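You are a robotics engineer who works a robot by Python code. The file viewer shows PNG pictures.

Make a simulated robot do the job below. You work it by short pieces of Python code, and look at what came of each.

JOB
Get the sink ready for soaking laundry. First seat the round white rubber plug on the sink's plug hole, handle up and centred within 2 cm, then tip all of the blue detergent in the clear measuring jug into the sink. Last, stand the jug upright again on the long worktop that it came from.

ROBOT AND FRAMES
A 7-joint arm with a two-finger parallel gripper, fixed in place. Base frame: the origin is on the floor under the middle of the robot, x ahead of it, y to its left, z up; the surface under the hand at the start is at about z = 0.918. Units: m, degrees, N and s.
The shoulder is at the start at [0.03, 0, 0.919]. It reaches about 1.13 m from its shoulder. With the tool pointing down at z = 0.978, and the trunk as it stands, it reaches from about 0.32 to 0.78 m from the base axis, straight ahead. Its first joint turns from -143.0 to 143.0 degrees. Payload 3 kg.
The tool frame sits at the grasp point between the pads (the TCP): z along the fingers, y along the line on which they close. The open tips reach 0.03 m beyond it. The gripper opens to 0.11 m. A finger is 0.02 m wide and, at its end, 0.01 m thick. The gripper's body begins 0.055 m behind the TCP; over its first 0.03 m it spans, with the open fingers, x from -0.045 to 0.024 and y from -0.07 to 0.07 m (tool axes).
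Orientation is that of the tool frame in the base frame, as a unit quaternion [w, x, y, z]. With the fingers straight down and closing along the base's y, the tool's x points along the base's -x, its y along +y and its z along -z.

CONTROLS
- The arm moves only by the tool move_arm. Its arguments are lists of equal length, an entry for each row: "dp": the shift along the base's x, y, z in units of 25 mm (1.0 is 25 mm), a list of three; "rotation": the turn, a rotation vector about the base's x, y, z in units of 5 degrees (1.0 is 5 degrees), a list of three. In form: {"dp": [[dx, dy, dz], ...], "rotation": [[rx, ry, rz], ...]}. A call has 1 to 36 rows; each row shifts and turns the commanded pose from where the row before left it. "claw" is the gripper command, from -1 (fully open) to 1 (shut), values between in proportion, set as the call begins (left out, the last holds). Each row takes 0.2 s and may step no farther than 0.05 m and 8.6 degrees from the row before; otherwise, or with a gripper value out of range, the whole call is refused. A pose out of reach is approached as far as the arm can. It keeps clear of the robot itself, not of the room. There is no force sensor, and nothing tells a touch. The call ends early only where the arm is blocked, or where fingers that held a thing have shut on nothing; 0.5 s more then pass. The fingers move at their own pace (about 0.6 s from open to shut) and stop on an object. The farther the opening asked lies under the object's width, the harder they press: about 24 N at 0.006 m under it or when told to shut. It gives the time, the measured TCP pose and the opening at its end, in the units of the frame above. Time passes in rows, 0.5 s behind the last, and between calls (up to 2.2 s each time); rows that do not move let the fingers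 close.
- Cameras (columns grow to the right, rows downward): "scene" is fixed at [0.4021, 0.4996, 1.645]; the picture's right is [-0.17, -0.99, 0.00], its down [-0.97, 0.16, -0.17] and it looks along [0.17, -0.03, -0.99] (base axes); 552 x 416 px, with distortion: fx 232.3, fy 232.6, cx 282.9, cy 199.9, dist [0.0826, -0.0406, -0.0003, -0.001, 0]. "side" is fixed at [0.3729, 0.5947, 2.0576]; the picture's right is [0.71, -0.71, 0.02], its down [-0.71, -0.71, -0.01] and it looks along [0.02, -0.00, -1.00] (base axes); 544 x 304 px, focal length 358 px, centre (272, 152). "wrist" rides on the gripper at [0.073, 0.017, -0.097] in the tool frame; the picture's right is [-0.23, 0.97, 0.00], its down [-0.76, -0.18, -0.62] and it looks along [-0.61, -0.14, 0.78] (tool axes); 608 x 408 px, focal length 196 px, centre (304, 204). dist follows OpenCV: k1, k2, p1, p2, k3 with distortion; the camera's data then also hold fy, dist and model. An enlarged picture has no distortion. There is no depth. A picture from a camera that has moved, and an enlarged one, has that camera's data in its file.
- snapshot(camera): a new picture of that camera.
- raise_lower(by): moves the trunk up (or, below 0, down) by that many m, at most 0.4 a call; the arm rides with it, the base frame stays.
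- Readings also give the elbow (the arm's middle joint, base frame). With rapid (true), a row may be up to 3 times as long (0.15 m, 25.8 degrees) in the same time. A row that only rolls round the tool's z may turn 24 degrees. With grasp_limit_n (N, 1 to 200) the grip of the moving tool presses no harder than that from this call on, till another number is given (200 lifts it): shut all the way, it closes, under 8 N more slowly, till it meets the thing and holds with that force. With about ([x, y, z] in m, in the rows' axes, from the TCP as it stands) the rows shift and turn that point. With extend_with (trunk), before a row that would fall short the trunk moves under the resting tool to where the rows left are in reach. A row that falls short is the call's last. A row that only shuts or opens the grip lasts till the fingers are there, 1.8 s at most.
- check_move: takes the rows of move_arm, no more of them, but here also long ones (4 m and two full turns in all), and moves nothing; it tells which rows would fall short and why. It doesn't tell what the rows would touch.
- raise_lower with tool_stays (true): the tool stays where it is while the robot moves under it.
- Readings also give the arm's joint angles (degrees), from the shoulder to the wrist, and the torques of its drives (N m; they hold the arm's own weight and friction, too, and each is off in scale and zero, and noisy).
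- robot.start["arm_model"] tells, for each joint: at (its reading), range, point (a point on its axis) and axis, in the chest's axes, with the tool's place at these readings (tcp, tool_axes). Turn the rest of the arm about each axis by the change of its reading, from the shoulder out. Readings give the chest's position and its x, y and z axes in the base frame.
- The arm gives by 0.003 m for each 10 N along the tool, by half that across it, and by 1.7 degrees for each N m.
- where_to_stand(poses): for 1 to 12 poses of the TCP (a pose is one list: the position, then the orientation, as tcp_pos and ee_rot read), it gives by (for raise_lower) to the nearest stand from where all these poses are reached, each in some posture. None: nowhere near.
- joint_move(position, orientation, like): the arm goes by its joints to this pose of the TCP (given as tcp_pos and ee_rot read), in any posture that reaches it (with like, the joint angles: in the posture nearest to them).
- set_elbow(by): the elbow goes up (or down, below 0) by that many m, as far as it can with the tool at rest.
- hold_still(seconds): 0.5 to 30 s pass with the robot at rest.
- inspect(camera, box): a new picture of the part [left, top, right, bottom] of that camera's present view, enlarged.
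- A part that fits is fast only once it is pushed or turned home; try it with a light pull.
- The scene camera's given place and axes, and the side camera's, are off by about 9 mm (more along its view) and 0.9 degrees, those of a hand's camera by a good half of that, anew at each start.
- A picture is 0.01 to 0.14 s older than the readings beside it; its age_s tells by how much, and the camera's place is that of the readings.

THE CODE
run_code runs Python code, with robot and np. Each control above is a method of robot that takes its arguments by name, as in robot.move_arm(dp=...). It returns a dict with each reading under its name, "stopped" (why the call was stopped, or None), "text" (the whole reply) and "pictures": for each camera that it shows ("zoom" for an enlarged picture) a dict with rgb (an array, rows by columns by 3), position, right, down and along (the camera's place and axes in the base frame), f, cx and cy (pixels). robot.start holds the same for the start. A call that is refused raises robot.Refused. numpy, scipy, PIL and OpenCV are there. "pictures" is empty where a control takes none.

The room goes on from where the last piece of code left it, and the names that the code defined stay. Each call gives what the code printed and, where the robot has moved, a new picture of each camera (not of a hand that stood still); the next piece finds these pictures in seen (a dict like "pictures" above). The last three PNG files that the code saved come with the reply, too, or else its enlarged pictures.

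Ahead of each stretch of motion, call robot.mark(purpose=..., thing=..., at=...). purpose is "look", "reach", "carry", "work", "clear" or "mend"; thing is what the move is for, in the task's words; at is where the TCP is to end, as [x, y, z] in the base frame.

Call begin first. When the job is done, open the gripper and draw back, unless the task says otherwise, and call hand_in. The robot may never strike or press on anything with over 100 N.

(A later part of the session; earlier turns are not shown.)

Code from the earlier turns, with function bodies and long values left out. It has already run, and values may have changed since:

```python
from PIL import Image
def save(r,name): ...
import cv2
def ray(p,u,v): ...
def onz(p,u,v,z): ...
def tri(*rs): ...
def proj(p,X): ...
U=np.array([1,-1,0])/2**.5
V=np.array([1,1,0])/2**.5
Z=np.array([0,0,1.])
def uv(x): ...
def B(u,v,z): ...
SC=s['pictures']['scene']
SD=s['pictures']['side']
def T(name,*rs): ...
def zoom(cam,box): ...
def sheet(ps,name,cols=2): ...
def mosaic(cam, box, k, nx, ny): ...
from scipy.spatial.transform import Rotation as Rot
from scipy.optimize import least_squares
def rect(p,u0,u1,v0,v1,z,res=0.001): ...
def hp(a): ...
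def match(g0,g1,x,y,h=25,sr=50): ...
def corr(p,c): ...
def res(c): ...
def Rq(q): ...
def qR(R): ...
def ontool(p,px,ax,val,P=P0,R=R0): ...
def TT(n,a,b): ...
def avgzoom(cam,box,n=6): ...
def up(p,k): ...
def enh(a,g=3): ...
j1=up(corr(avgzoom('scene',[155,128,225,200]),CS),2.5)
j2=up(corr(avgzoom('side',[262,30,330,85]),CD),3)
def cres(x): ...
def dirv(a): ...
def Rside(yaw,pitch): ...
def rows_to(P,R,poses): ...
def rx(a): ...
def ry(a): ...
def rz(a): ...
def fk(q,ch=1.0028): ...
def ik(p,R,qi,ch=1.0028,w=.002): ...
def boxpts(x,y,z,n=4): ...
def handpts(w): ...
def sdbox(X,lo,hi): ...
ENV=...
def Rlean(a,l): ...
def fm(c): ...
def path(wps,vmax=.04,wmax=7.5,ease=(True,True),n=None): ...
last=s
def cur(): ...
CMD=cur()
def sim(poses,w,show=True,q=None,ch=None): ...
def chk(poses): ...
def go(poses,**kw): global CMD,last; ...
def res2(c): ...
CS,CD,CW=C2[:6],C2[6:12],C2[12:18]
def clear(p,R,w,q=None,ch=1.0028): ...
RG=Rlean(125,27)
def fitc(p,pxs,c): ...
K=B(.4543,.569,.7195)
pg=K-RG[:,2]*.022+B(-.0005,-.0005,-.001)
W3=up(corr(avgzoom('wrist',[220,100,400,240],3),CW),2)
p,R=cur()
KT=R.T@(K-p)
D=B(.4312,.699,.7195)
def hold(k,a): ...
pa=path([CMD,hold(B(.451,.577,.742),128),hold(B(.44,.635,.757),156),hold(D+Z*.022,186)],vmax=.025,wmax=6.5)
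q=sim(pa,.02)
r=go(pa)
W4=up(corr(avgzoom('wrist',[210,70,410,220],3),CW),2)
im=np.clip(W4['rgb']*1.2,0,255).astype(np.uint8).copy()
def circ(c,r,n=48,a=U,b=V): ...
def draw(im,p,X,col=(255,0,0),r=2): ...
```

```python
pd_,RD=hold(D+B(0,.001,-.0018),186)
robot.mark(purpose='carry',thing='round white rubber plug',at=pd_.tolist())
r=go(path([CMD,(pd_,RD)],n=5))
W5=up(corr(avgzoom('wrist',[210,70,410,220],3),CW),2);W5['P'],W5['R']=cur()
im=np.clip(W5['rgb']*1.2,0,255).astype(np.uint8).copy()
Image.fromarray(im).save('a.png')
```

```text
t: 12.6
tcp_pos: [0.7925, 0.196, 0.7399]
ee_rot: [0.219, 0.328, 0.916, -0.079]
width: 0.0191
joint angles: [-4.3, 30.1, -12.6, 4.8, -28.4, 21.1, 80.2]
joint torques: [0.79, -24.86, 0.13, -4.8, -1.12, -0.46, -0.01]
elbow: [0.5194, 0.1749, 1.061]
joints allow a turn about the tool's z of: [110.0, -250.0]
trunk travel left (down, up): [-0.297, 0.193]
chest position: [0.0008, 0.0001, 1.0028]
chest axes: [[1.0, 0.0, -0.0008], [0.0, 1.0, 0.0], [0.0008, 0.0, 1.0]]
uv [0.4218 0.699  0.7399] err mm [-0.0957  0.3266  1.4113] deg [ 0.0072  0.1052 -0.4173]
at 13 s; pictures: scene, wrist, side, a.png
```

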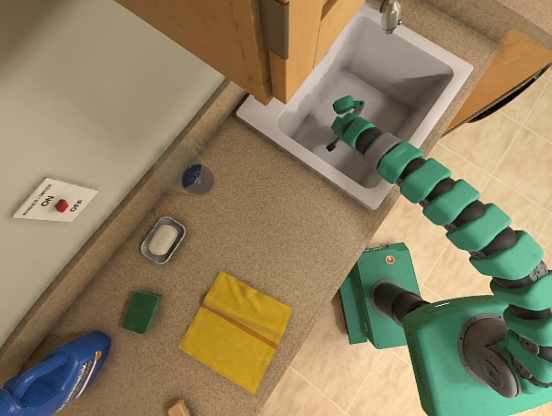

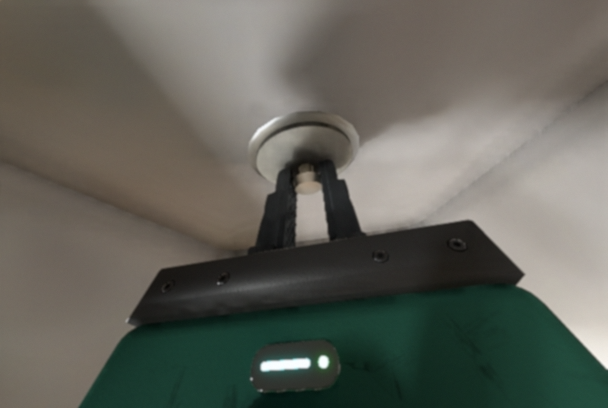

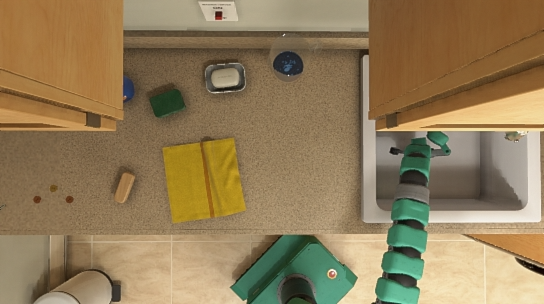

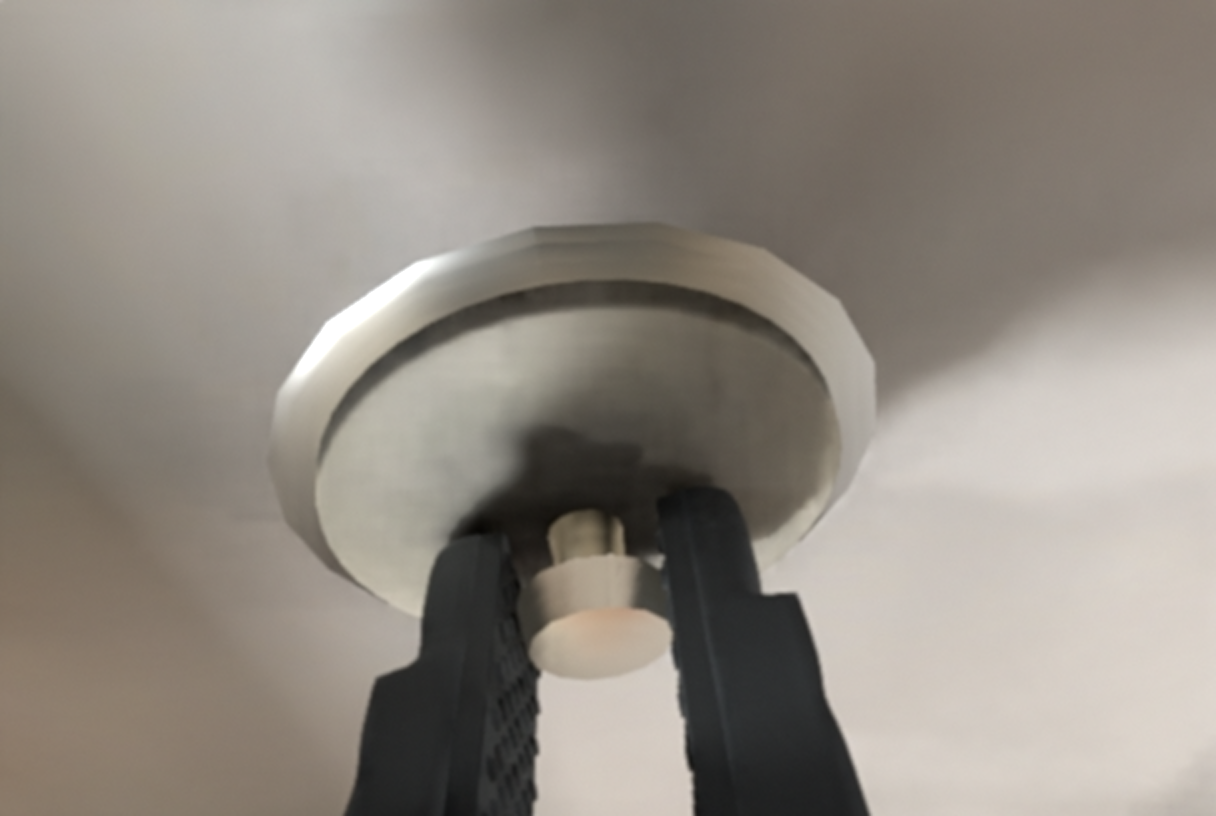

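```python
def recor(p,raw,c):
    q=dict(p);q.update({k:raw[k] for k in('position','right','down','along')});return corr(q,c)
j1=recor(j1,SC,CS);j2=recor(j2,SD,CD)
so=least_squares(cres,[-.08,.96,1.06,.06,.93,.05,.05]);print(so.x)
JC=B(so.x[0],so.x[1],0)
for n,a,b in[('spout',(400,960),(342,565)),('ra',(573,272),(1003,238)),('rb',(692,297),(1056,358)),('tip',(912,318),(1163,431)),('ba',(665,88),(1210,168)),('ia',(682,132),(1192,195))]:
    x,e=tri(ray(j1,*a),ray(j2,*b));d=uv(x-JC);print(n,np.hypot(*d[:2]).round(4),np.degrees(np.arctan2(d[1],d[0])).round(1),d[2].round(4))
print('backsplash',uv(onz(j2,1400,316,.918)),uv(onz(j1,1000,100,.918)))
H=JC+dirv(22.5)*.093
for ch in(.95,1.0028,1.05,1.1):
  for pit in(8,12,16):
    R=Rside(112.5,pit);p=H+Z*1.01-R[:,2]*.014
    q,e=ik(p,R,np.array([-35,28,5,5,60,10,110.]),ch)
    ex=0
    while ik(p+V*(ex+.002),R,q,ch)[1]<.3: ex+=.002
    print(ch,pit,np.round(q),round(e,1),'slack',round(ex,3),fm(clear(p,R,.03,q,ch)))
```

```text
[-0.0847  0.9674  1.0611  0.0597  0.9365  0.0479  0.0499]
spout 0.0708 -158.7 1.0554
ra 0.0571 34.3 1.0515
rb 0.0573 11.7 1.0516
tip 0.0909 16.9 0.9568
ba 0.0976 29.7 1.0397
ia 0.0945 29.7 1.0295
backsplash [0.0548 1.028  0.918 ] [0.0562 1.0299 0.918 ]
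0.95 8 [-49.  28.   8.   3.  85.  11.  89.] 0.0 slack 0.014 body:72(splash) root:58(counterL) link:14(counterL) block:10(counterL) cam:124(wall) arm:71(counterL)
0.95 12 [-42.  28.   3.   3.  74.  10. 101.] 0.0 slack 0.01 body:71(splash) root:63(counterL) link:24(counterL) block:19(counterL) cam:118(wall) arm:81(counterL)
0.95 16 [-41.  28.   2.   1.  59.  11. 117.] 0.0 slack 0.004 body:71(splash) root:69(counterL) link:34(counterL) block:28(counterL) cam:111(wall) arm:90(counterL)
1.0028 8 [-50.  29.   8.   4.  93.  11.  80.] 0.0 slack 0.014 body:72(splash) root:58(counterL) link:14(counterL) block:10(counterL) cam:124(wall) arm:71(counterL)
1.0028 12 [-47.  29.   6.   3.  82.  11.  91.] 0.0 slack 0.012 body:71(splash) root:63(counterL) link:24(counterL) block:19(counterL) cam:118(wall) arm:81(counterL)
1.0028 16 [-41.  29.   2.   2.  69.  10. 105.] 0.0 slack 0.008 body:71(splash) root:69(counterL) link:34(counterL) block:28(counterL) cam:111(wall) arm:90(counterL)
1.05 8 [-51.  31.   9.   3.  97.  11.  77.] 0.0 slack 0.012 body:72(splash) root:58(counterL) link:14(counterL) block:10(counterL) cam:124(wall) arm:71(counterL)
1.05 12 [-49.  31.   7.   3.  87.  11.  86.] 0.0 slack 0.012 body:71(splash) root:63(counterL) link:24(counterL) block:19(counterL) cam:118(wall) arm:81(counterL)
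1.05 16 [-41.  30.   2.   2.  76.  10.  97.] 0.0 slack 0.008 body:71(splash) root:69(counterL) link:34(counterL) block:28(counterL) cam:111(wall) arm:90(counterL)
1.1 8 [-50.  34.   8.   1. 100.  11.  76.] 0.0 slack 0.008 body:72(splash) root:58(counterL) link:14(counterL) block:10(counterL) cam:124(wall) arm:71(counterL)
1.1 12 [-47.  33.   6.   1.  91.  11.  83.] 0.0 slack 0.006 body:71(splash) root:63(counterL) link:24(counterL) block:19(counterL) cam:118(wall) arm:81(counterL)
1.1 16 [-40.  32.   1.   1.  79.  10.  94.] 0.0 slack 0.006 body:71(splash) root:69(counterL) link:34(counterL) block:28(counterL) cam:111(wall) arm:90(counterL)
at 13 s; pictures: none, as the robot has not moved
```

```python
b2=up(corr(zoom('scene',[315,85,385,160]),CS),2.5)
im=np.clip(b2['rgb'],0,255).astype(np.uint8).copy()
p,R=cur()
for n,c in(('block',(255,0,0)),('link',(255,255,0)),('root',(0,0,255)),('cam',(255,0,255))): draw(im,b2,handpts(.02)[n]@R.T+p,c,3)
Image.fromarray(im).save('a.png')
ENV['splash']=([-1.5,1.029,.9],[1,1.1,1.018]);ENV['wall']=([-1.5,1.048,0],[1,1.2,2.5])
RJ=Rside(112.5,13);pj=H+Z*1.017-RJ[:,2]*.018
pre=pj-dirv(112.5)*.075+Z*.004
qpre,e=ik(pre,RJ,np.array([-40,25,0,8,85,13,90.]));print(qpre,e)
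qc=np.array(last['joint angles'])
qup,e=ik(B(.39,.70,.93),Rlean(192,36),qc);print(qup,e)
for t in np.linspace(0,1,7):
    q=qup+(qpre-qup)*t;p,R,_=fk(q);z=uv(R[:,2]);print(np.round(q),uv(p),np.degrees(np.arctan2(z[1],z[0])).round(),np.degrees(np.arcsin(-z[2])).round(),uv(R[:,0]))
print(np.degrees(Rot.from_matrix(RJ@CMD[1].T).magnitude()))
```

```text
[-43.4121  21.9585   6.7911  13.7144 106.861   11.8303  53.7542] 0.000423090763745981
[  7.208   22.4225 -23.916    6.8725 -18.9979  22.6548  78.5762] 0.0018578761043967053
[  7.  22. -24.   7. -19.  23.  79.] [0.39 0.7  0.93] 12.0 54.0 [-0.7913 -0.1682 -0.5878]
[ -1.  22. -19.   8.   2.  21.  74.] [0.2897 0.7334 0.8939] 42.0 72.0 [-0.9585 -0.1132 -0.2615]
[-10.  22. -14.   9.  23.  19.  70.] [0.1871 0.7743 0.8954] 107.0 69.0 [-0.9944 -0.0482  0.094 ]
[-18.  22.  -9.  10.  44.  17.  66.] [0.1022 0.8187 0.9272] 127.0 52.0 [-0.9022  0.0192  0.4309]
[-27.  22.  -3.  11.  65.  15.  62.] [0.0485 0.8612 0.9728] 128.0 35.0 [-0.7004  0.0859  0.7085]
[-35.  22.   2.  13.  86.  14.  58.] [0.0292 0.8961 1.0116] 122.0 21.0 [-0.4173  0.1501  0.8963]
[-43.  22.   7.  14. 107.  12.  54.] [0.0366 0.9175 1.025 ] 113.0 13.0 [-0.0861  0.2078  0.9744]
120.88442898878836
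at 13 s; pictures: a.png
```

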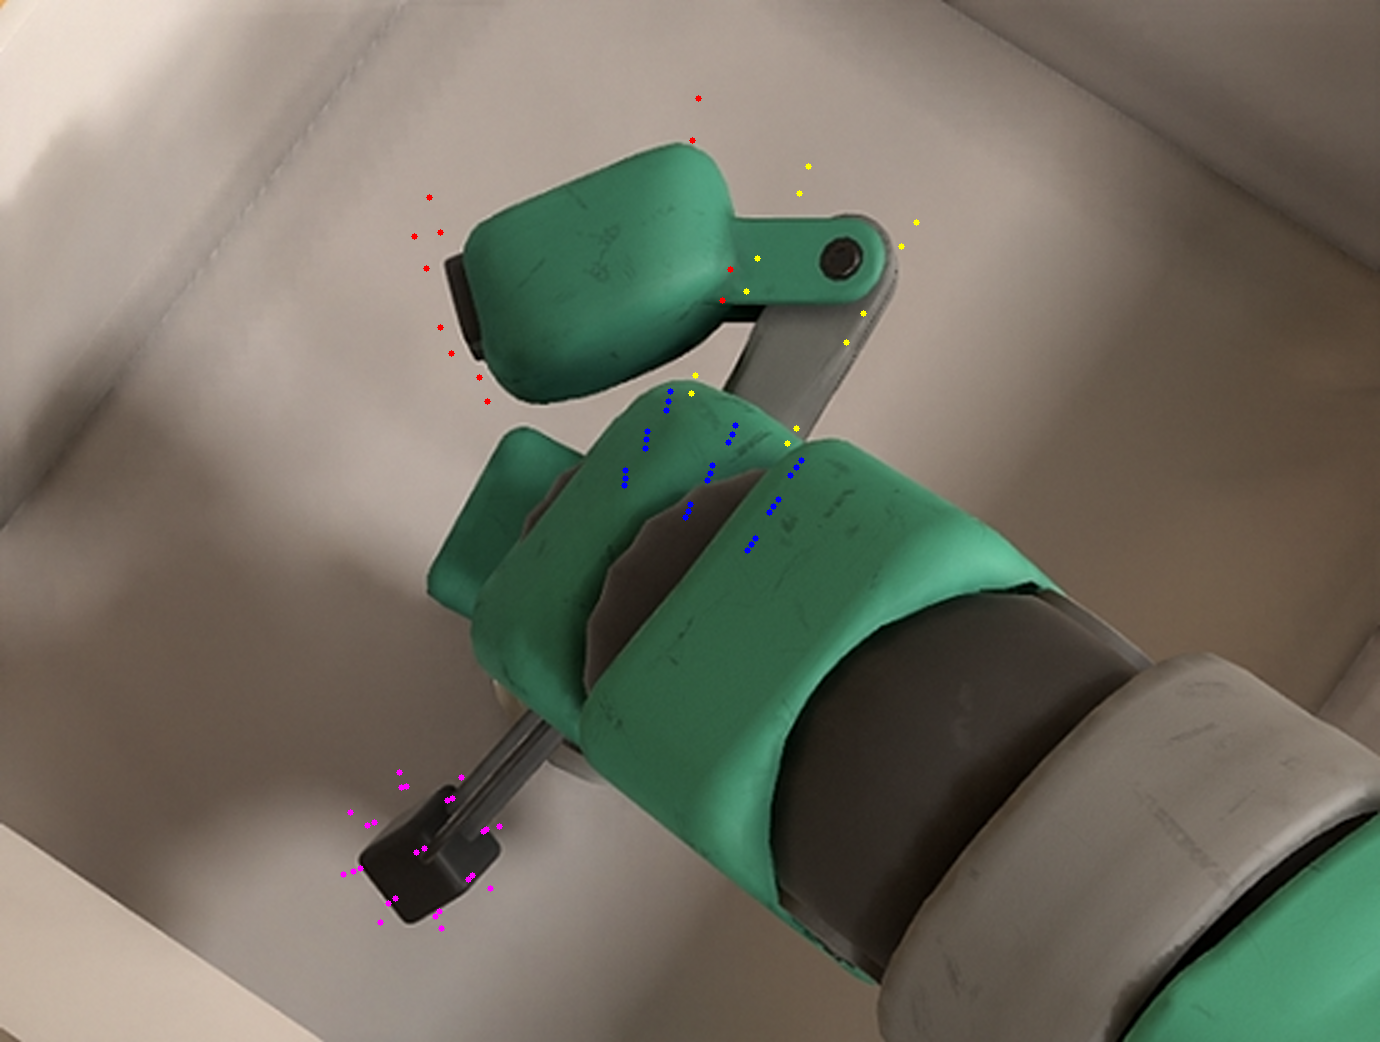

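```python
_hp=handpts
def handpts(w):
    d=_hp(w);d['fing']=boxpts((-.01,.01),(-w/2-.01,w/2+.01),(-.05,.03),2);return d
from scipy.spatial.transform import Slerp
sl=Slerp([0,1],Rot.from_matrix([CMD[1],RJ]));S=lambda t: sl(t).as_matrix()
pre=pj-RJ[:,2]*.065
pa=path([CMD,(B(.415,.699,.80),S(0)),(B(.375,.70,.93),S(.15)),(B(.29,.725,1.02),S(.42)),(B(.16,.80,1.065),S(.78)),(pj-RJ[:,2]*.115+Z*.005,S(.98)),(pre,RJ)])
q=sim(pa,.04);chk(pa+[(pj,RJ)]);sim([(pj,RJ)],.03,q=q)
```

```text
0 [0.421 0.699 0.752] [ -4.  30. -13.   5. -28.  21.  80.] 0.0 body:90(floor) root:116(floor) link:136(tap) block:78(back) cam:88(left) fing:21(floor) arm:54(front)
1 [0.418 0.699 0.778] [ -3.  29. -14.   6. -26.  21.  80.] 0.0 body:112(front) root:143(floor) link:109(tap) block:78(back) cam:85(left) fing:47(floor) arm:77(front)
2 [0.412 0.699 0.816] [ -3.  27. -14.   6. -22.  22.  78.] 0.0 body:112(front) root:136(tap) link:72(tap) block:69(tap) cam:80(left) fing:85(floor) arm:80(tap)
3 [0.403 0.699 0.854] [ -2.  25. -14.   6. -17.  23.  77.] 0.0 body:111(front) root:99(tap) link:35(tap) block:31(tap) cam:75(left) fing:121(floor) arm:61(tap)
4 [0.392 0.7   0.89 ] [ -2.  24. -14.   6. -10.  23.  76.] 0.0 body:78(tap) root:64(tap) link:12(tap) block:-5(tap) cam:71(left) fing:132(tap) arm:50(tap)
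5 [0.378 0.7   0.924] [ -2.  23. -13.   7.  -2.  24.  76.] 0.0 body:52(tap) root:38(tap) link:21(tap) block:-5(tap) cam:87(left) fing:101(tap) arm:44(tap)
6 [0.363 0.701 0.95 ] [ -1.  22. -13.   7.   5.  24.  77.] 0.0 body:45(tap) root:34(tap) link:26(tap) block:-0(tap) cam:108(left) fing:83(tap) arm:45(tap)
7 [0.346 0.706 0.973] [ -1.  21. -12.   7.  12.  24.  78.] 0.0 body:48(tap) root:38(tap) link:28(tap) block:4(tap) cam:133(left) fing:76(tap) arm:53(tap)
8 [0.326 0.712 0.993] [ -2.  20. -12.   8.  18.  24.  80.] 0.0 body:56(tap) root:48(tap) link:35(tap) block:10(tap) cam:147(tap) fing:80(tap) arm:61(tap)
9 [0.306 0.719 1.01 ] [ -2.  19. -11.   8.  24.  24.  81.] 0.0 body:64(tap) root:61(tap) link:45(tap) block:14(tap) cam:156(tap) fing:91(tap) arm:71(tap)
10 [0.285 0.727 1.023] [ -2.  19. -11.   9.  31.  23.  82.] 0.0 body:74(tap) root:74(tap) link:54(tap) block:21(tap) cam:165(tap) fing:83(left) arm:80(tap)
11 [0.265 0.736 1.034] [ -3.  18. -10.  10.  37.  22.  83.] 0.0 body:84(tap) root:87(tap) link:64(tap) block:32(tap) cam:173(tap) fing:74(left) arm:88(tap)
12 [0.244 0.747 1.044] [ -4.  17. -10.  11.  44.  21.  83.] 0.0 body:96(tap) root:102(tap) link:76(tap) block:41(tap) cam:180(cab) fing:72(left) arm:97(tap)
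13 [0.223 0.76  1.053] [-6. 17. -9. 12. 51. 19. 82.] 0.0 body:110(tap) root:119(tap) link:92(tap) block:52(tap) cam:170(cab) fing:73(left) arm:107(tap)
14 [0.201 0.773 1.06 ] [-8. 17. -9. 14. 59. 18. 80.] 0.0 body:122(left) root:133(left) link:111(tap) block:66(tap) cam:164(cab) fing:80(left) arm:119(tap)
15 [0.179 0.788 1.064] [-11.  17.  -8.  15.  67.  17.  77.] 0.0 body:121(left) root:122(left) link:130(tap) block:83(tap) cam:162(cab) fing:87(left) arm:134(tap)
16 [0.156 0.802 1.065] [-14.  17.  -7.  16.  77.  15.  72.] 0.0 body:119(left) root:113(left) link:111(left) block:103(tap) cam:165(cab) fing:94(left) arm:148(left)
17 [0.129 0.819 1.064] [-19.  17.  -5.  17.  88.  14.  65.] 0.0 body:120(left) root:105(left) link:85(left) block:101(left) cam:172(cab) fing:102(left) arm:136(left)
18 [0.098 0.839 1.061] [-23.  17.  -4.  18. 100.  14.  58.] 0.0 body:117(left) root:98(left) link:68(left) block:68(left) cam:182(cab) fing:106(left) arm:122(left)
19 [0.068 0.863 1.056] [-28.  18.  -3.  17. 111.  13.  52.] 0.0 body:108(left) root:93(left) link:54(left) block:49(left) cam:192(cab) fing:115(left) arm:112(left)
20 [0.045 0.893 1.049] [-31.  20.  -2.  16. 115.  12.  52.] 0.0 body:100(left) root:95(left) link:52(left) block:37(left) cam:197(left) fing:101(splash) arm:108(left)
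21 [0.036 0.916 1.04 ] [-32.  21.  -2.  14. 114.  11.  55.] 0.0 body:94(left) root:92(left) link:49(left) block:33(left) cam:185(wall) fing:76(splash) arm:102(left)
22 [0.032 0.928 1.036] [-32.  22.  -2.  13. 113.  11.  58.] 0.0 body:91(back) root:87(counterL) link:47(left) block:31(left) cam:173(wall) fing:64(splash) arm:98(left)
every row is in reach
0 [0.008 0.987 1.021] [-38.  28.  -0.   4.  83.  10.  91.] 0.0 body:71(splash) root:73(counterL) link:34(counterL) block:29(counterL) cam:115(wall) fing:7(splash) arm:91(counterL)
at 13 s; pictures: scene, wrist, side
```

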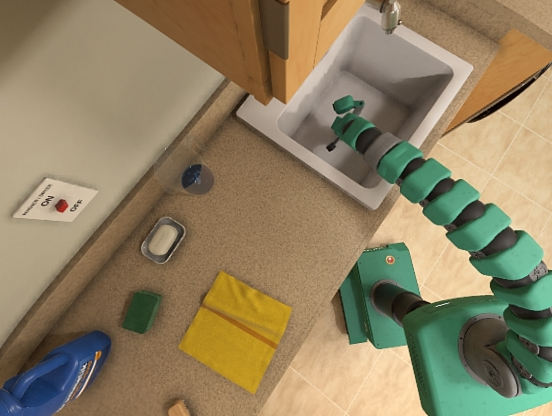

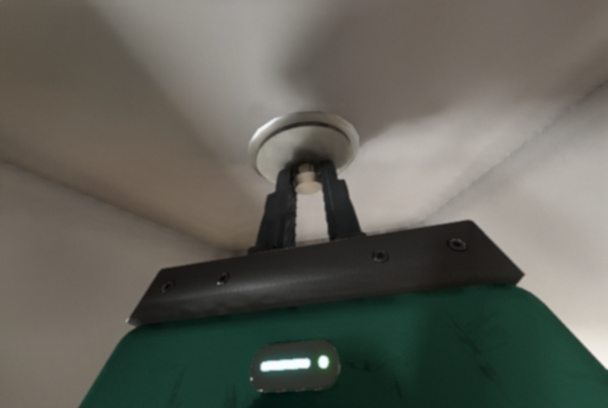

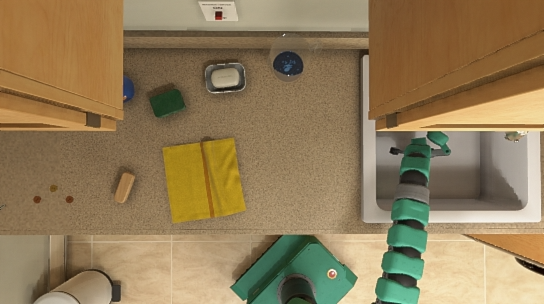

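```python
pa=path([CMD,(B(.413,.697,.785),S(0)),(B(.355,.67,.90),S(.1)),(B(.255,.69,1.02),S(.42)),(B(.14,.785,1.065),S(.78)),(pj-RJ[:,2]*.115+Z*.005,S(.98)),(pre,RJ)])
def minclear(poses,w):
    q=np.array(last['joint angles']);ch=last['chest position'][2];m={};em=0
    for p,R in poses:
        q,e=ik(p,R,q,ch);em=max(em,e)
        for k,v in clear(p,R,w,q,ch).items(): m[k]=min(m.get(k,(9,'')),v)
    print(fm(m),'ikerr',round(em,2),np.round(q));return min(v[0] for v in m.values())
mc=minclear(pa,.04);t=robot.check_move(**rows_to(*CMD,pa+[(pj,RJ)]))['text'];print(t,len(pa))
if mc>.02 and t.startswith('every'):
    robot.mark(purpose='clear',thing='round white rubber plug',at=CMD[0].tolist())
    r=go([CMD],claw=1-.04/.055)
    robot.mark(purpose='reach',thing='clear measuring jug',at=pj.tolist())
    r=go(pa)
    W6=up(corr(avgzoom('wrist',[130,0,390,175],4),CW),2.5);W6['P'],W6['R']=cur()
    Image.fromarray(enh(W6['rgb'],2.5)).save('a.png')
    z=zoom('side',[390,125,450,185]);Image.fromarray(z['rgb']).save('b.png')
```

```text
body:85(tap) root:80(tap) link:42(tap) block:19(tap) cam:43(left) fing:21(floor) arm:55(front) ikerr 0.0 [-33.  22.  -2.  13. 113.  11.  58.]
every row is in reach 23
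at 13 s; pictures: scene, wrist, side
```

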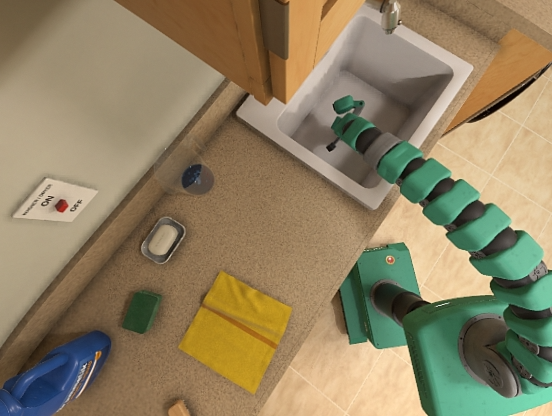

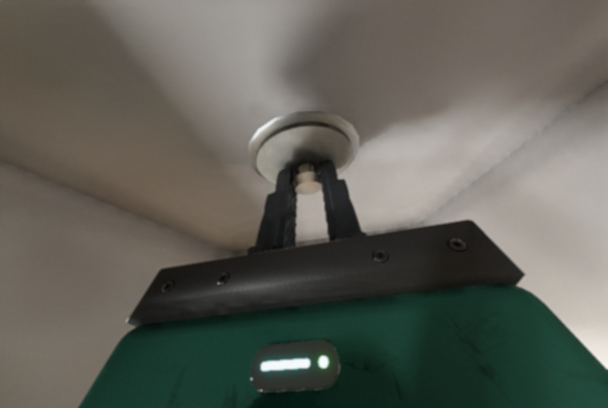

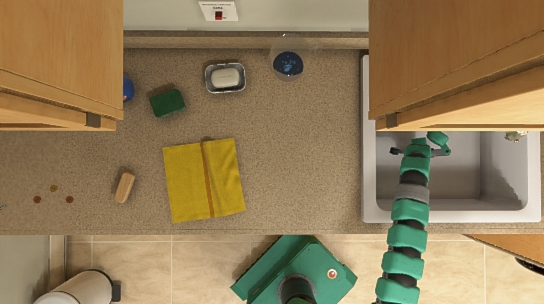

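```python
ENV['taph']=([.32,.89,.94],[.55,1.0,1.2])
pa=path([CMD,(B(.413,.697,.785),S(0)),(B(.34,.665,.895),S(.1)),(B(.235,.68,1.015),S(.42)),(B(.125,.775,1.06),S(.78)),(pj-RJ[:,2]*.115+Z*.005,S(.98)),(pre,RJ)])
mc=minclear(pa,.04);t=robot.check_move(**rows_to(*CMD,pa+[(pj,RJ)]))['text'];print(t,len(pa))
if mc>.02 and t.startswith('every'):
    robot.mark(purpose='clear',thing='round white rubber plug',at=CMD[0].tolist())
    r=go([CMD],claw=1-.04/.055)
    robot.mark(purpose='reach',thing='clear measuring jug',at=pj.tolist())
    r=go(pa)
    W6=up(corr(avgzoom('wrist',[130,0,390,175],4),CW),2.5);W6['P'],W6['R']=cur()
    Image.fromarray(enh(W6['rgb'],2.5)).save('a.png')
    z=zoom('side',[390,125,450,185]);Image.fromarray(z['rgb']).save('b.png')
```

```text
body:79(front) root:87(counterL) link:47(left) block:31(left) cam:32(left) fing:21(floor) arm:55(front) ikerr 0.0 [-33.  22.  -2.  13. 112.  11.  58.]
every row is in reach 23
t: 13.4
tcp_pos: [0.7921, 0.1961, 0.7394]
ee_rot: [0.219, 0.328, 0.916, -0.079]
width: 0.0401
joint angles: [-4.3, 30.1, -12.6, 4.8, -28.5, 21.0, 80.3]
joint torques: [0.59, -22.88, -0.5, -3.74, -0.88, -0.34, -0.07]
elbow: [0.5194, 0.1749, 1.061]
joints allow a turn about the tool's z of: [110.0, -250.0]
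trunk travel left (down, up): [-0.297, 0.193]
chest position: [0.0008, 0.0001, 1.0028]
chest axes: [[1.0, 0.0, -0.0008], [0.0, 1.0, 0.0], [0.0008, 0.0, 1.0]]
uv [0.4214 0.6988 0.7394] err mm [-0.4492  0.1145  0.9113] deg [ 0.0072  0.1052 -0.4173]
t: 18.6
tcp_pos: [0.6796, 0.6335, 1.0378]
ee_rot: [-0.348, 0.65, 0.435, 0.516]
width: 0.0401
joint angles: [-69.6, 24.4, 24.2, 7.1, 76.2, 13.4, 79.9]
joint torques: [0.7, -21.42, -3.03, -5.15, 1.5, 0.18, -0.15]
elbow: [0.3966, 0.3015, 1.1624]
joints allow a turn about the tool's z of: [110.0, -290.0]
trunk travel left (down, up): [-0.297, 0.193]
chest position: [0.0006, 0.0002, 1.0028]
chest axes: [[1.0, -0.0001, -0.0006], [0.0001, 1.0, -0.0001], [0.0006, 0.0001, 1.0]]
uv [0.0326 0.9285 1.0378] err mm [0.4538 0.2224 2.1291] deg [0.0966 0.1761 0.2421]
at 19 s; pictures: scene, wrist, side, a.png, b.png
```

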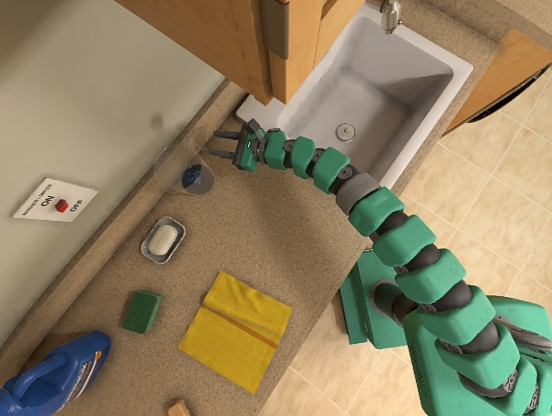

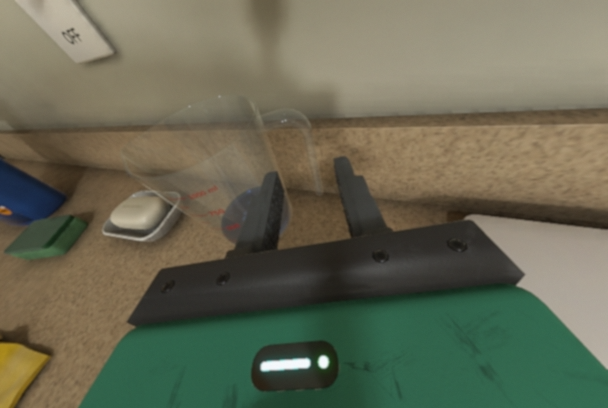

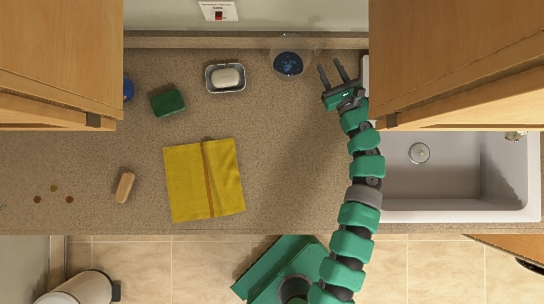

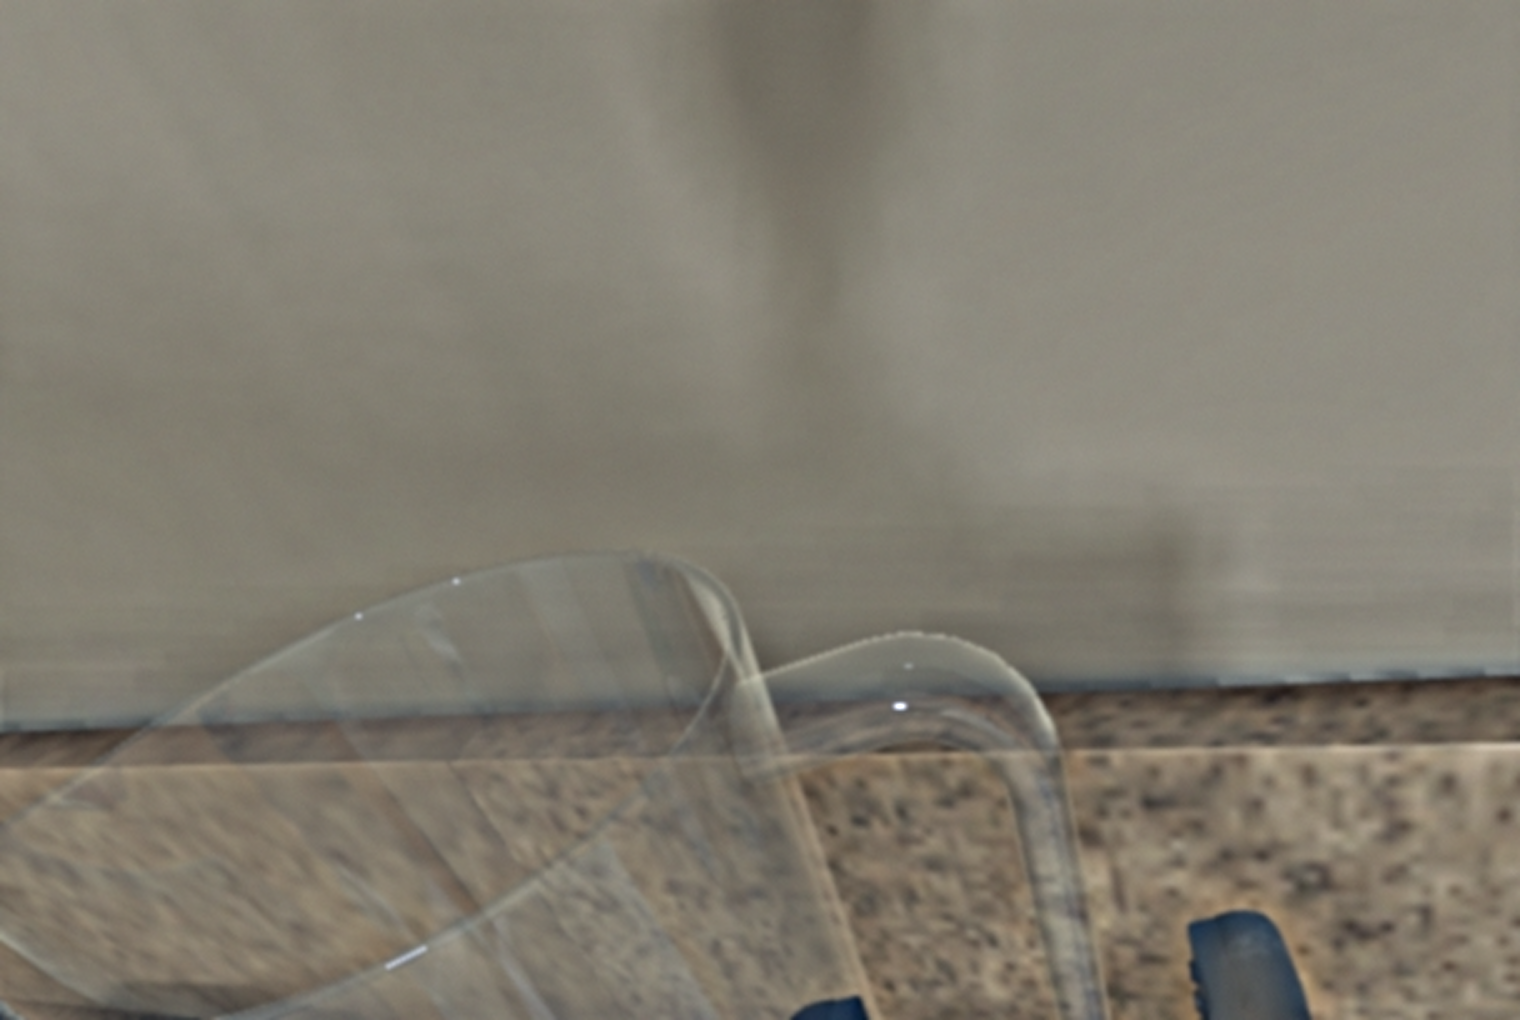

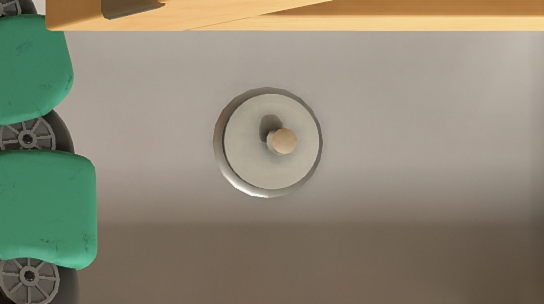

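```python
W7=up(corr(avgzoom('wrist',[220,85,380,210],4),CW),2.4);W7['P'],W7['R']=cur()
im=enh(W7['rgb'],2.2)
er=dirv(22.5);et=dirv(112.5)
draw(im,W7,circ(JC+Z*1.0611,.0597))
for rr_ in(.06,.07,.08,.11):
    draw(im,W7,np.array([JC+er*rr_+Z*z for z in np.arange(.96,1.061,.01)]),(0,255,0))
Image.fromarray(im).save('a.png')
k1=up(corr(avgzoom('scene',[165,110,265,185]),CS),2.5);k2=up(corr(avgzoom('side',[270,30,370,110]),CD),3)
p,R=cur()
tips=np.array([[x,y,.03] for x in(-.01,.01) for y in(-.0213,.0213)])@R.T+p
for k,n in((k1,'b.png'),(k2,'c.png')):
    im=enh(k['rgb'],2);draw(im,k,tips);Image.fromarray(im).save(n)
```

```text
at 19 s; pictures: a.png, b.png, c.png
```

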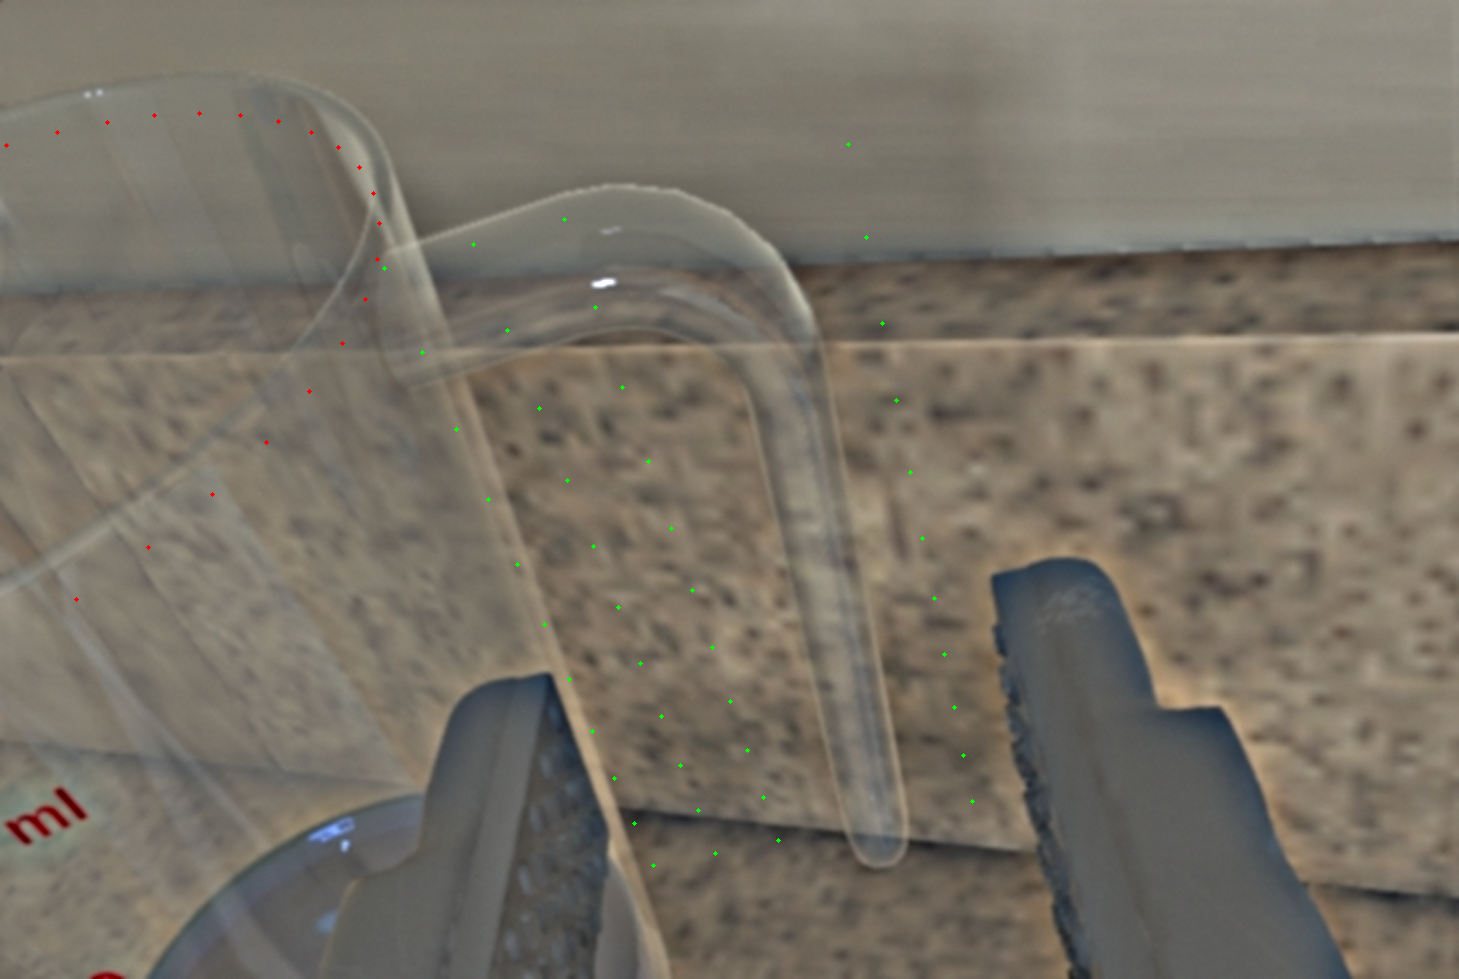

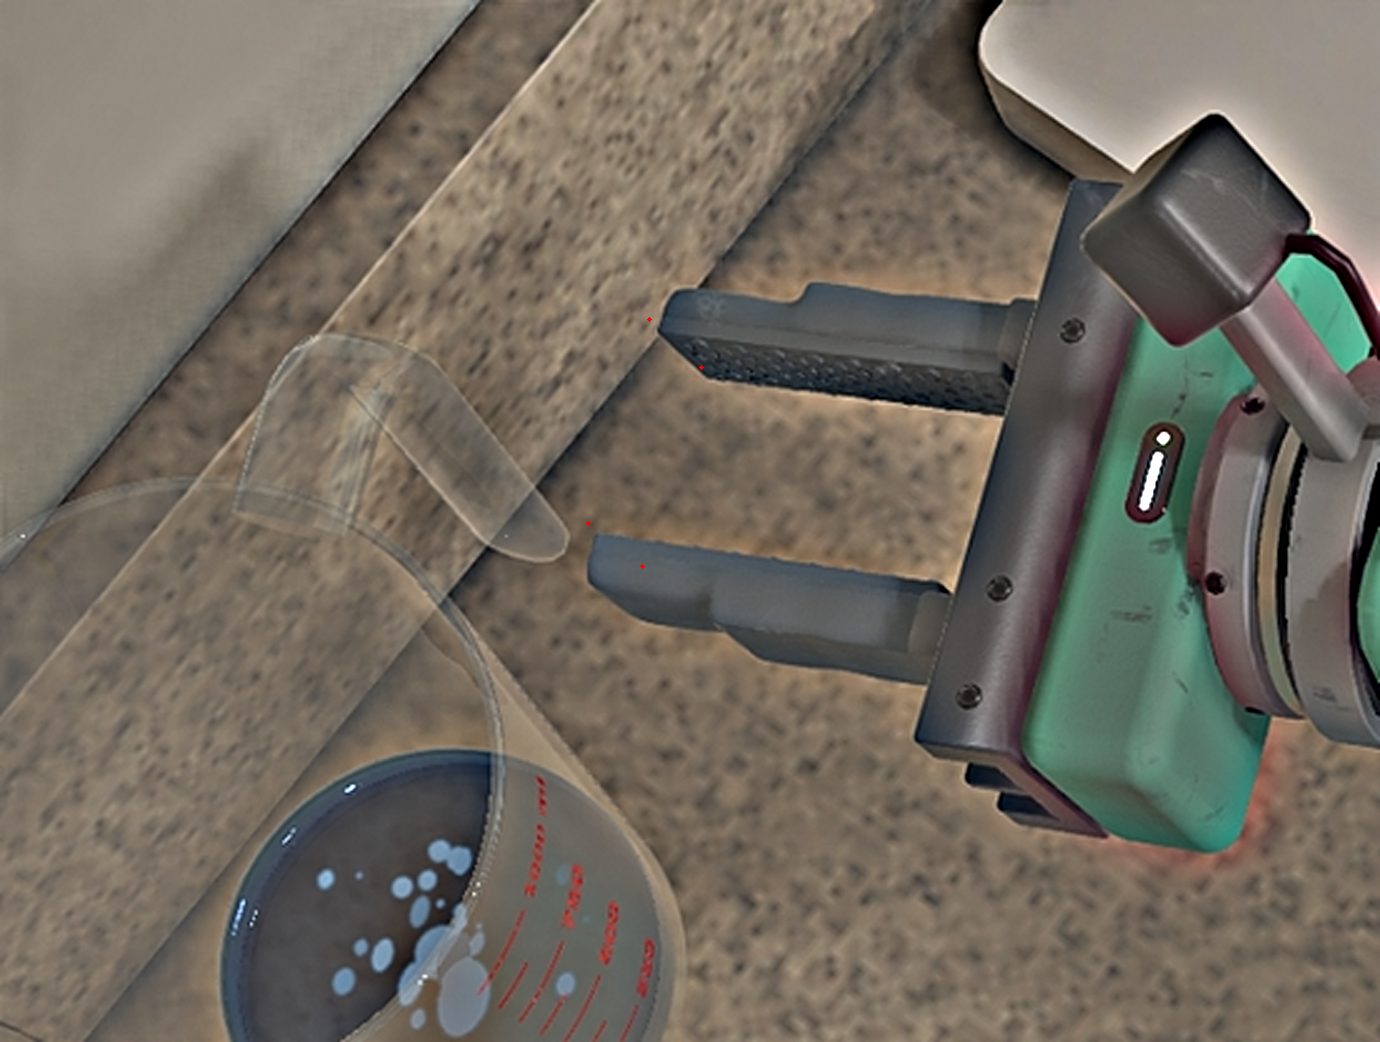

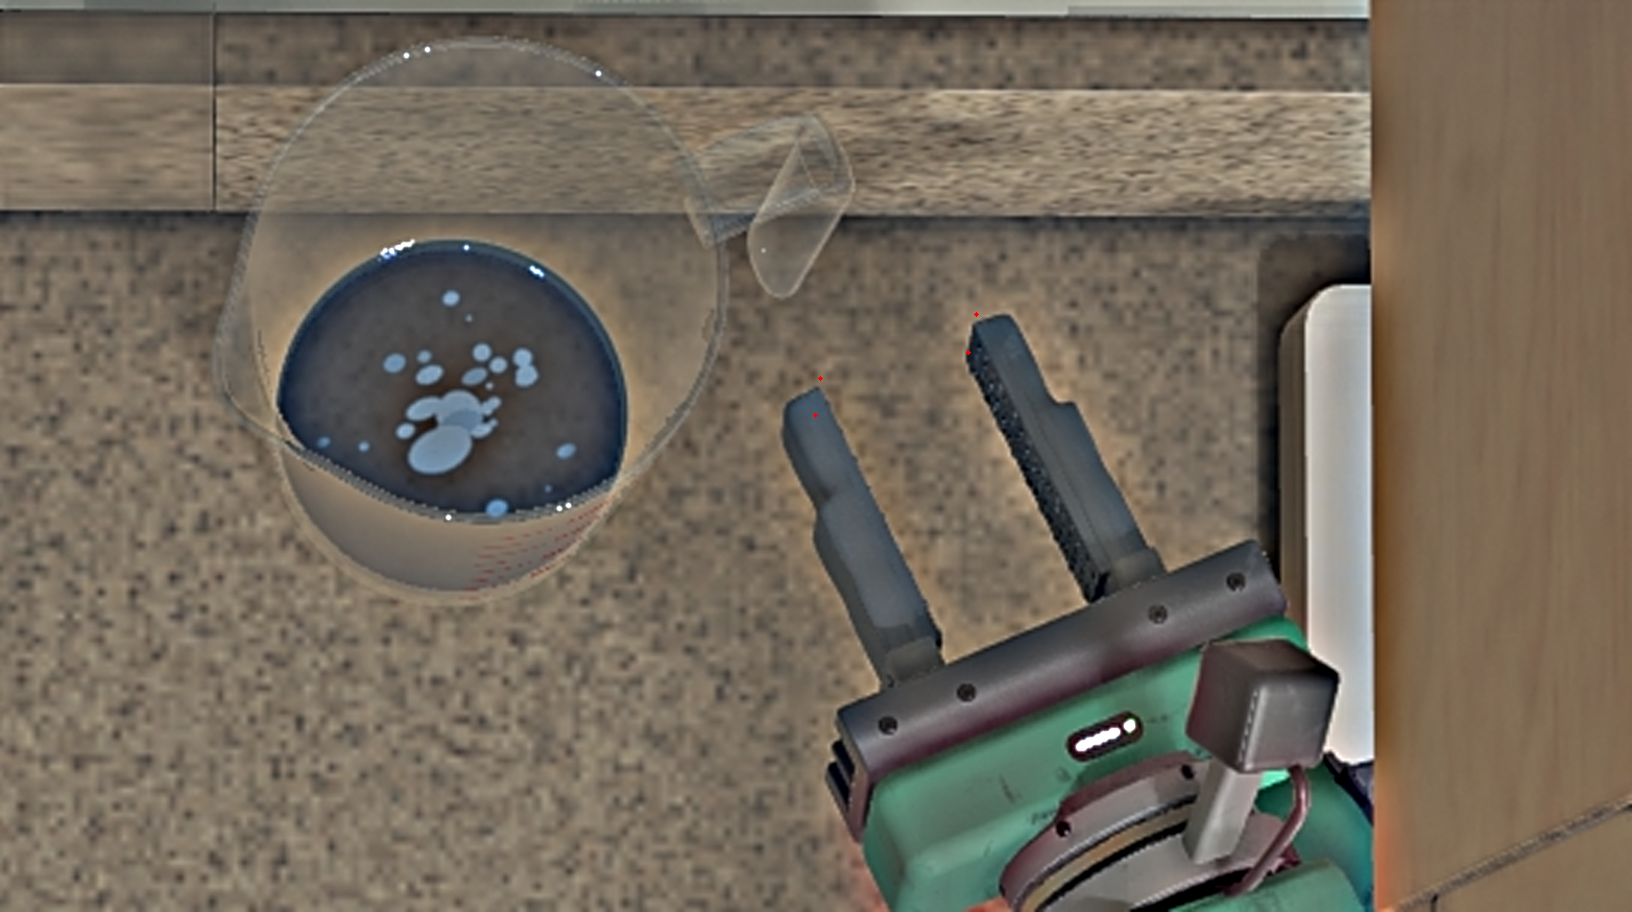

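```python
def onpl(p,px,t=0):
    o,d=ray(p,*px);X=o+d*(t-(o-JC)@et)/(d@et);return np.array([(X-JC)@er,X[2]])
for a,b in[((752,400),(830,390)),((776,500),(849,490)),((800,600),(868,590)),((823,700),(887,690)),((845,810),(905,800))]: print(onpl(W7,a),onpl(W7,b),(onpl(W7,a)+onpl(W7,b))/2)
print('tip',onpl(W7,(880,868)),'under top',onpl(W7,(630,328),-.01),onpl(W7,(700,342),-.01),onpl(W7,(745,385),-.01),'top',onpl(W7,(630,184),.01))
print('wall',onpl(W7,(470,380)),onpl(W7,(545,600)),onpl(W7,(615,810)))
p,R=cur();print('cam',(W7['position']-JC)@er,(W7['position']-JC)@et,'tcp',(p-JC)@er,(p-JC)@et,p[2])
x1=T('tipR',ray(k1,658,331),ray(k2,975,323));x2=T('tipL',ray(k1,595,535),ray(k2,818,387));print(uv(tips[3]-x1),uv(tips[2]-x2))
# handle direction from top strap edges
for k,pts_ in((j2,[(1003,238),(1160,175)]),(j2,[(1056,358),(1220,284)]),(j1,[(573,272),(606,155)]),(j1,[(692,297),(728,180)])):
    a,b=[uv(onz(k,*px,1.052)) for px in pts_];print(np.degrees(np.arctan2(*(b-a)[[1,0]])))
for px in[(900,341),(1400,336)]: print('splash top',uv(onz(W7,*px,1.0215)))
for px in[(700,818),(1400,890)]: print('splash foot',uv(onz(W7,*px,.918)),uv(onz(W7,*px,.923)))
```

```text
[0.0939 1.0345] [0.1028 1.0334] [0.0983 1.0339]
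[0.0935 1.0205] [0.1024 1.0194] [0.0979 1.02  ]
[0.0931 1.0046] [0.1019 1.0037] [0.0975 1.0041]
[0.0924 0.9865] [0.1014 0.9858] [0.0969 0.9861]
[0.0912 0.9636] [0.1003 0.9631] [0.0957 0.9633]
tip [0.094  0.9488] under top [0.0846 1.0522] [0.0912 1.0488] [0.0945 1.0427] top [0.0863 1.0572]
wall [0.0638 1.0454] [0.0614 1.0137] [0.0581 0.9736]
cam 0.10899289138040459 -0.15787664165055904 tcp 0.09350436530455954 -0.08084095409746375 1.0378
tipR [0.7098 0.6535 1.0386] uv [0.0398 0.964  1.0386] [0.0003, 0.0003]
tipL [0.67   0.6698 1.0396] uv [0.0002 0.9474 1.0396] [0.0003, 0.0003]
[0.0003 0.0017 0.0021] [0.0006 0.0019 0.0013]
22.223761275166755
24.607264869540643
24.608627462527306
22.94215808834274
splash top [0.0089 1.0341 1.0215]
splash top [0.0696 1.0333 1.0215]
splash foot [-0.0496  1.0338  0.918 ] [-0.0467  1.0299  0.923 ]
splash foot [0.0782 1.0346 0.918 ] [0.0781 1.0306 0.923 ]
at 19 s; pictures: none, as the robot has not moved
```

```python
HG=JC+er*.097+et*.002+Z*1.021
RJ=Rot.from_rotvec(dirv(113.2)*np.radians(1.7)).as_matrix()@Rside(113.2,12.5)
pj=HG-RJ[:,2]*.0175-Z*.0015
pa=path([CMD,(pj-RJ[:,2]*.033,RJ),(pj,RJ)],vmax=.012)
sim(pa,.026);t=robot.check_move(**rows_to(*CMD,pa+[(pj+Z*.03-V*.005,RJ)]))['text'];print(t)
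if t.startswith('every'):
    robot.mark(purpose='reach',thing='clear measuring jug',at=pj.tolist())
    r=go(pa,claw=1-.026/.055)
    W8=up(corr(avgzoom('wrist',[200,85,400,240],4),CW),2);W8['P'],W8['R']=cur()
    Image.fromarray(enh(W8['rgb'],2)).save('a.png')
    k2=up(corr(avgzoom('side',[262,30,350,100]),CD),2.5);Image.fromarray(enh(k2['rgb'],2)).save('b.png')
```

```text
0 [0.031 0.932 1.035] [-69.  25.  24.   7.  77.  13.  80.] 0.0 body:90(left) root:87(counterL) link:48(left) block:31(left) cam:169(wall) fing:62(splash) arm:97(left)
1 [0.03  0.94  1.034] [-67.  25.  22.   6.  78.  13.  82.] 0.0 body:90(left) root:85(counterL) link:47(counterL) block:29(left) cam:162(wall) fing:55(splash) arm:96(left)
2 [0.027 0.95  1.032] [-64.  26.  20.   6.  79.  13.  85.] 0.0 body:89(left) root:83(counterL) link:45(counterL) block:28(left) cam:151(wall) fing:44(splash) arm:94(left)
3 [0.024 0.961 1.031] [-61.  27.  17.   5.  79.  13.  88.] 0.0 body:88(back) root:81(counterL) link:42(counterL) block:27(left) cam:140(wall) fing:34(splash) arm:93(left)
4 [0.02  0.971 1.028] [-58.  28.  15.   4.  79.  13.  92.] 0.0 body:87(splash) root:79(counterL) link:40(counterL) block:27(left) cam:130(wall) fing:24(splash) arm:92(left)
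5 [0.016 0.981 1.026] [-54.  29.  12.   3.  78.  13.  95.] 0.0 body:77(splash) root:76(counterL) link:38(counterL) block:29(left) cam:120(wall) fing:15(splash) arm:92(left)
6 [0.013 0.987 1.024] [-51.  29.   9.   2.  76.  12.  99.] 0.0 body:70(splash) root:75(counterL) link:36(counterL) block:30(counterL) cam:113(wall) fing:8(splash) arm:92(left)
7 [0.011 0.991 1.023] [-49.  30.   8.   1.  75.  12. 101.] 0.0 body:66(splash) root:74(counterL) link:35(counterL) block:29(counterL) cam:110(wall) fing:4(splash) arm:92(left)
every row is in reach
t: 20.7
tcp_pos: [0.7076, 0.6927, 1.0259]
ee_rot: [-0.362, 0.652, 0.428, 0.511]
width: 0.0261
joint angles: [-49.5, 29.5, 8.3, 1.6, 75.1, 12.0, 100.9]
joint torques: [0.28, -26.76, -0.03, -6.08, 1.41, -0.25, -0.15]
elbow: [0.4386, 0.3306, 1.1016]
joints allow a turn about the tool's z of: [70.0, -300.0]
trunk travel left (down, up): [-0.297, 0.193]
chest position: [0.0007, 0.0001, 1.0028]
chest axes: [[1.0, 0.0, -0.0007], [0.0, 1.0, -0.0001], [0.0007, 0.0001, 1.0]]
uv [0.0105 0.9902 1.0259] err mm [-0.4233 -0.5537  2.614 ] deg [ 0.121   0.2572 -0.0427]
at 21 s; pictures: scene, wrist, side, a.png, b.png
```

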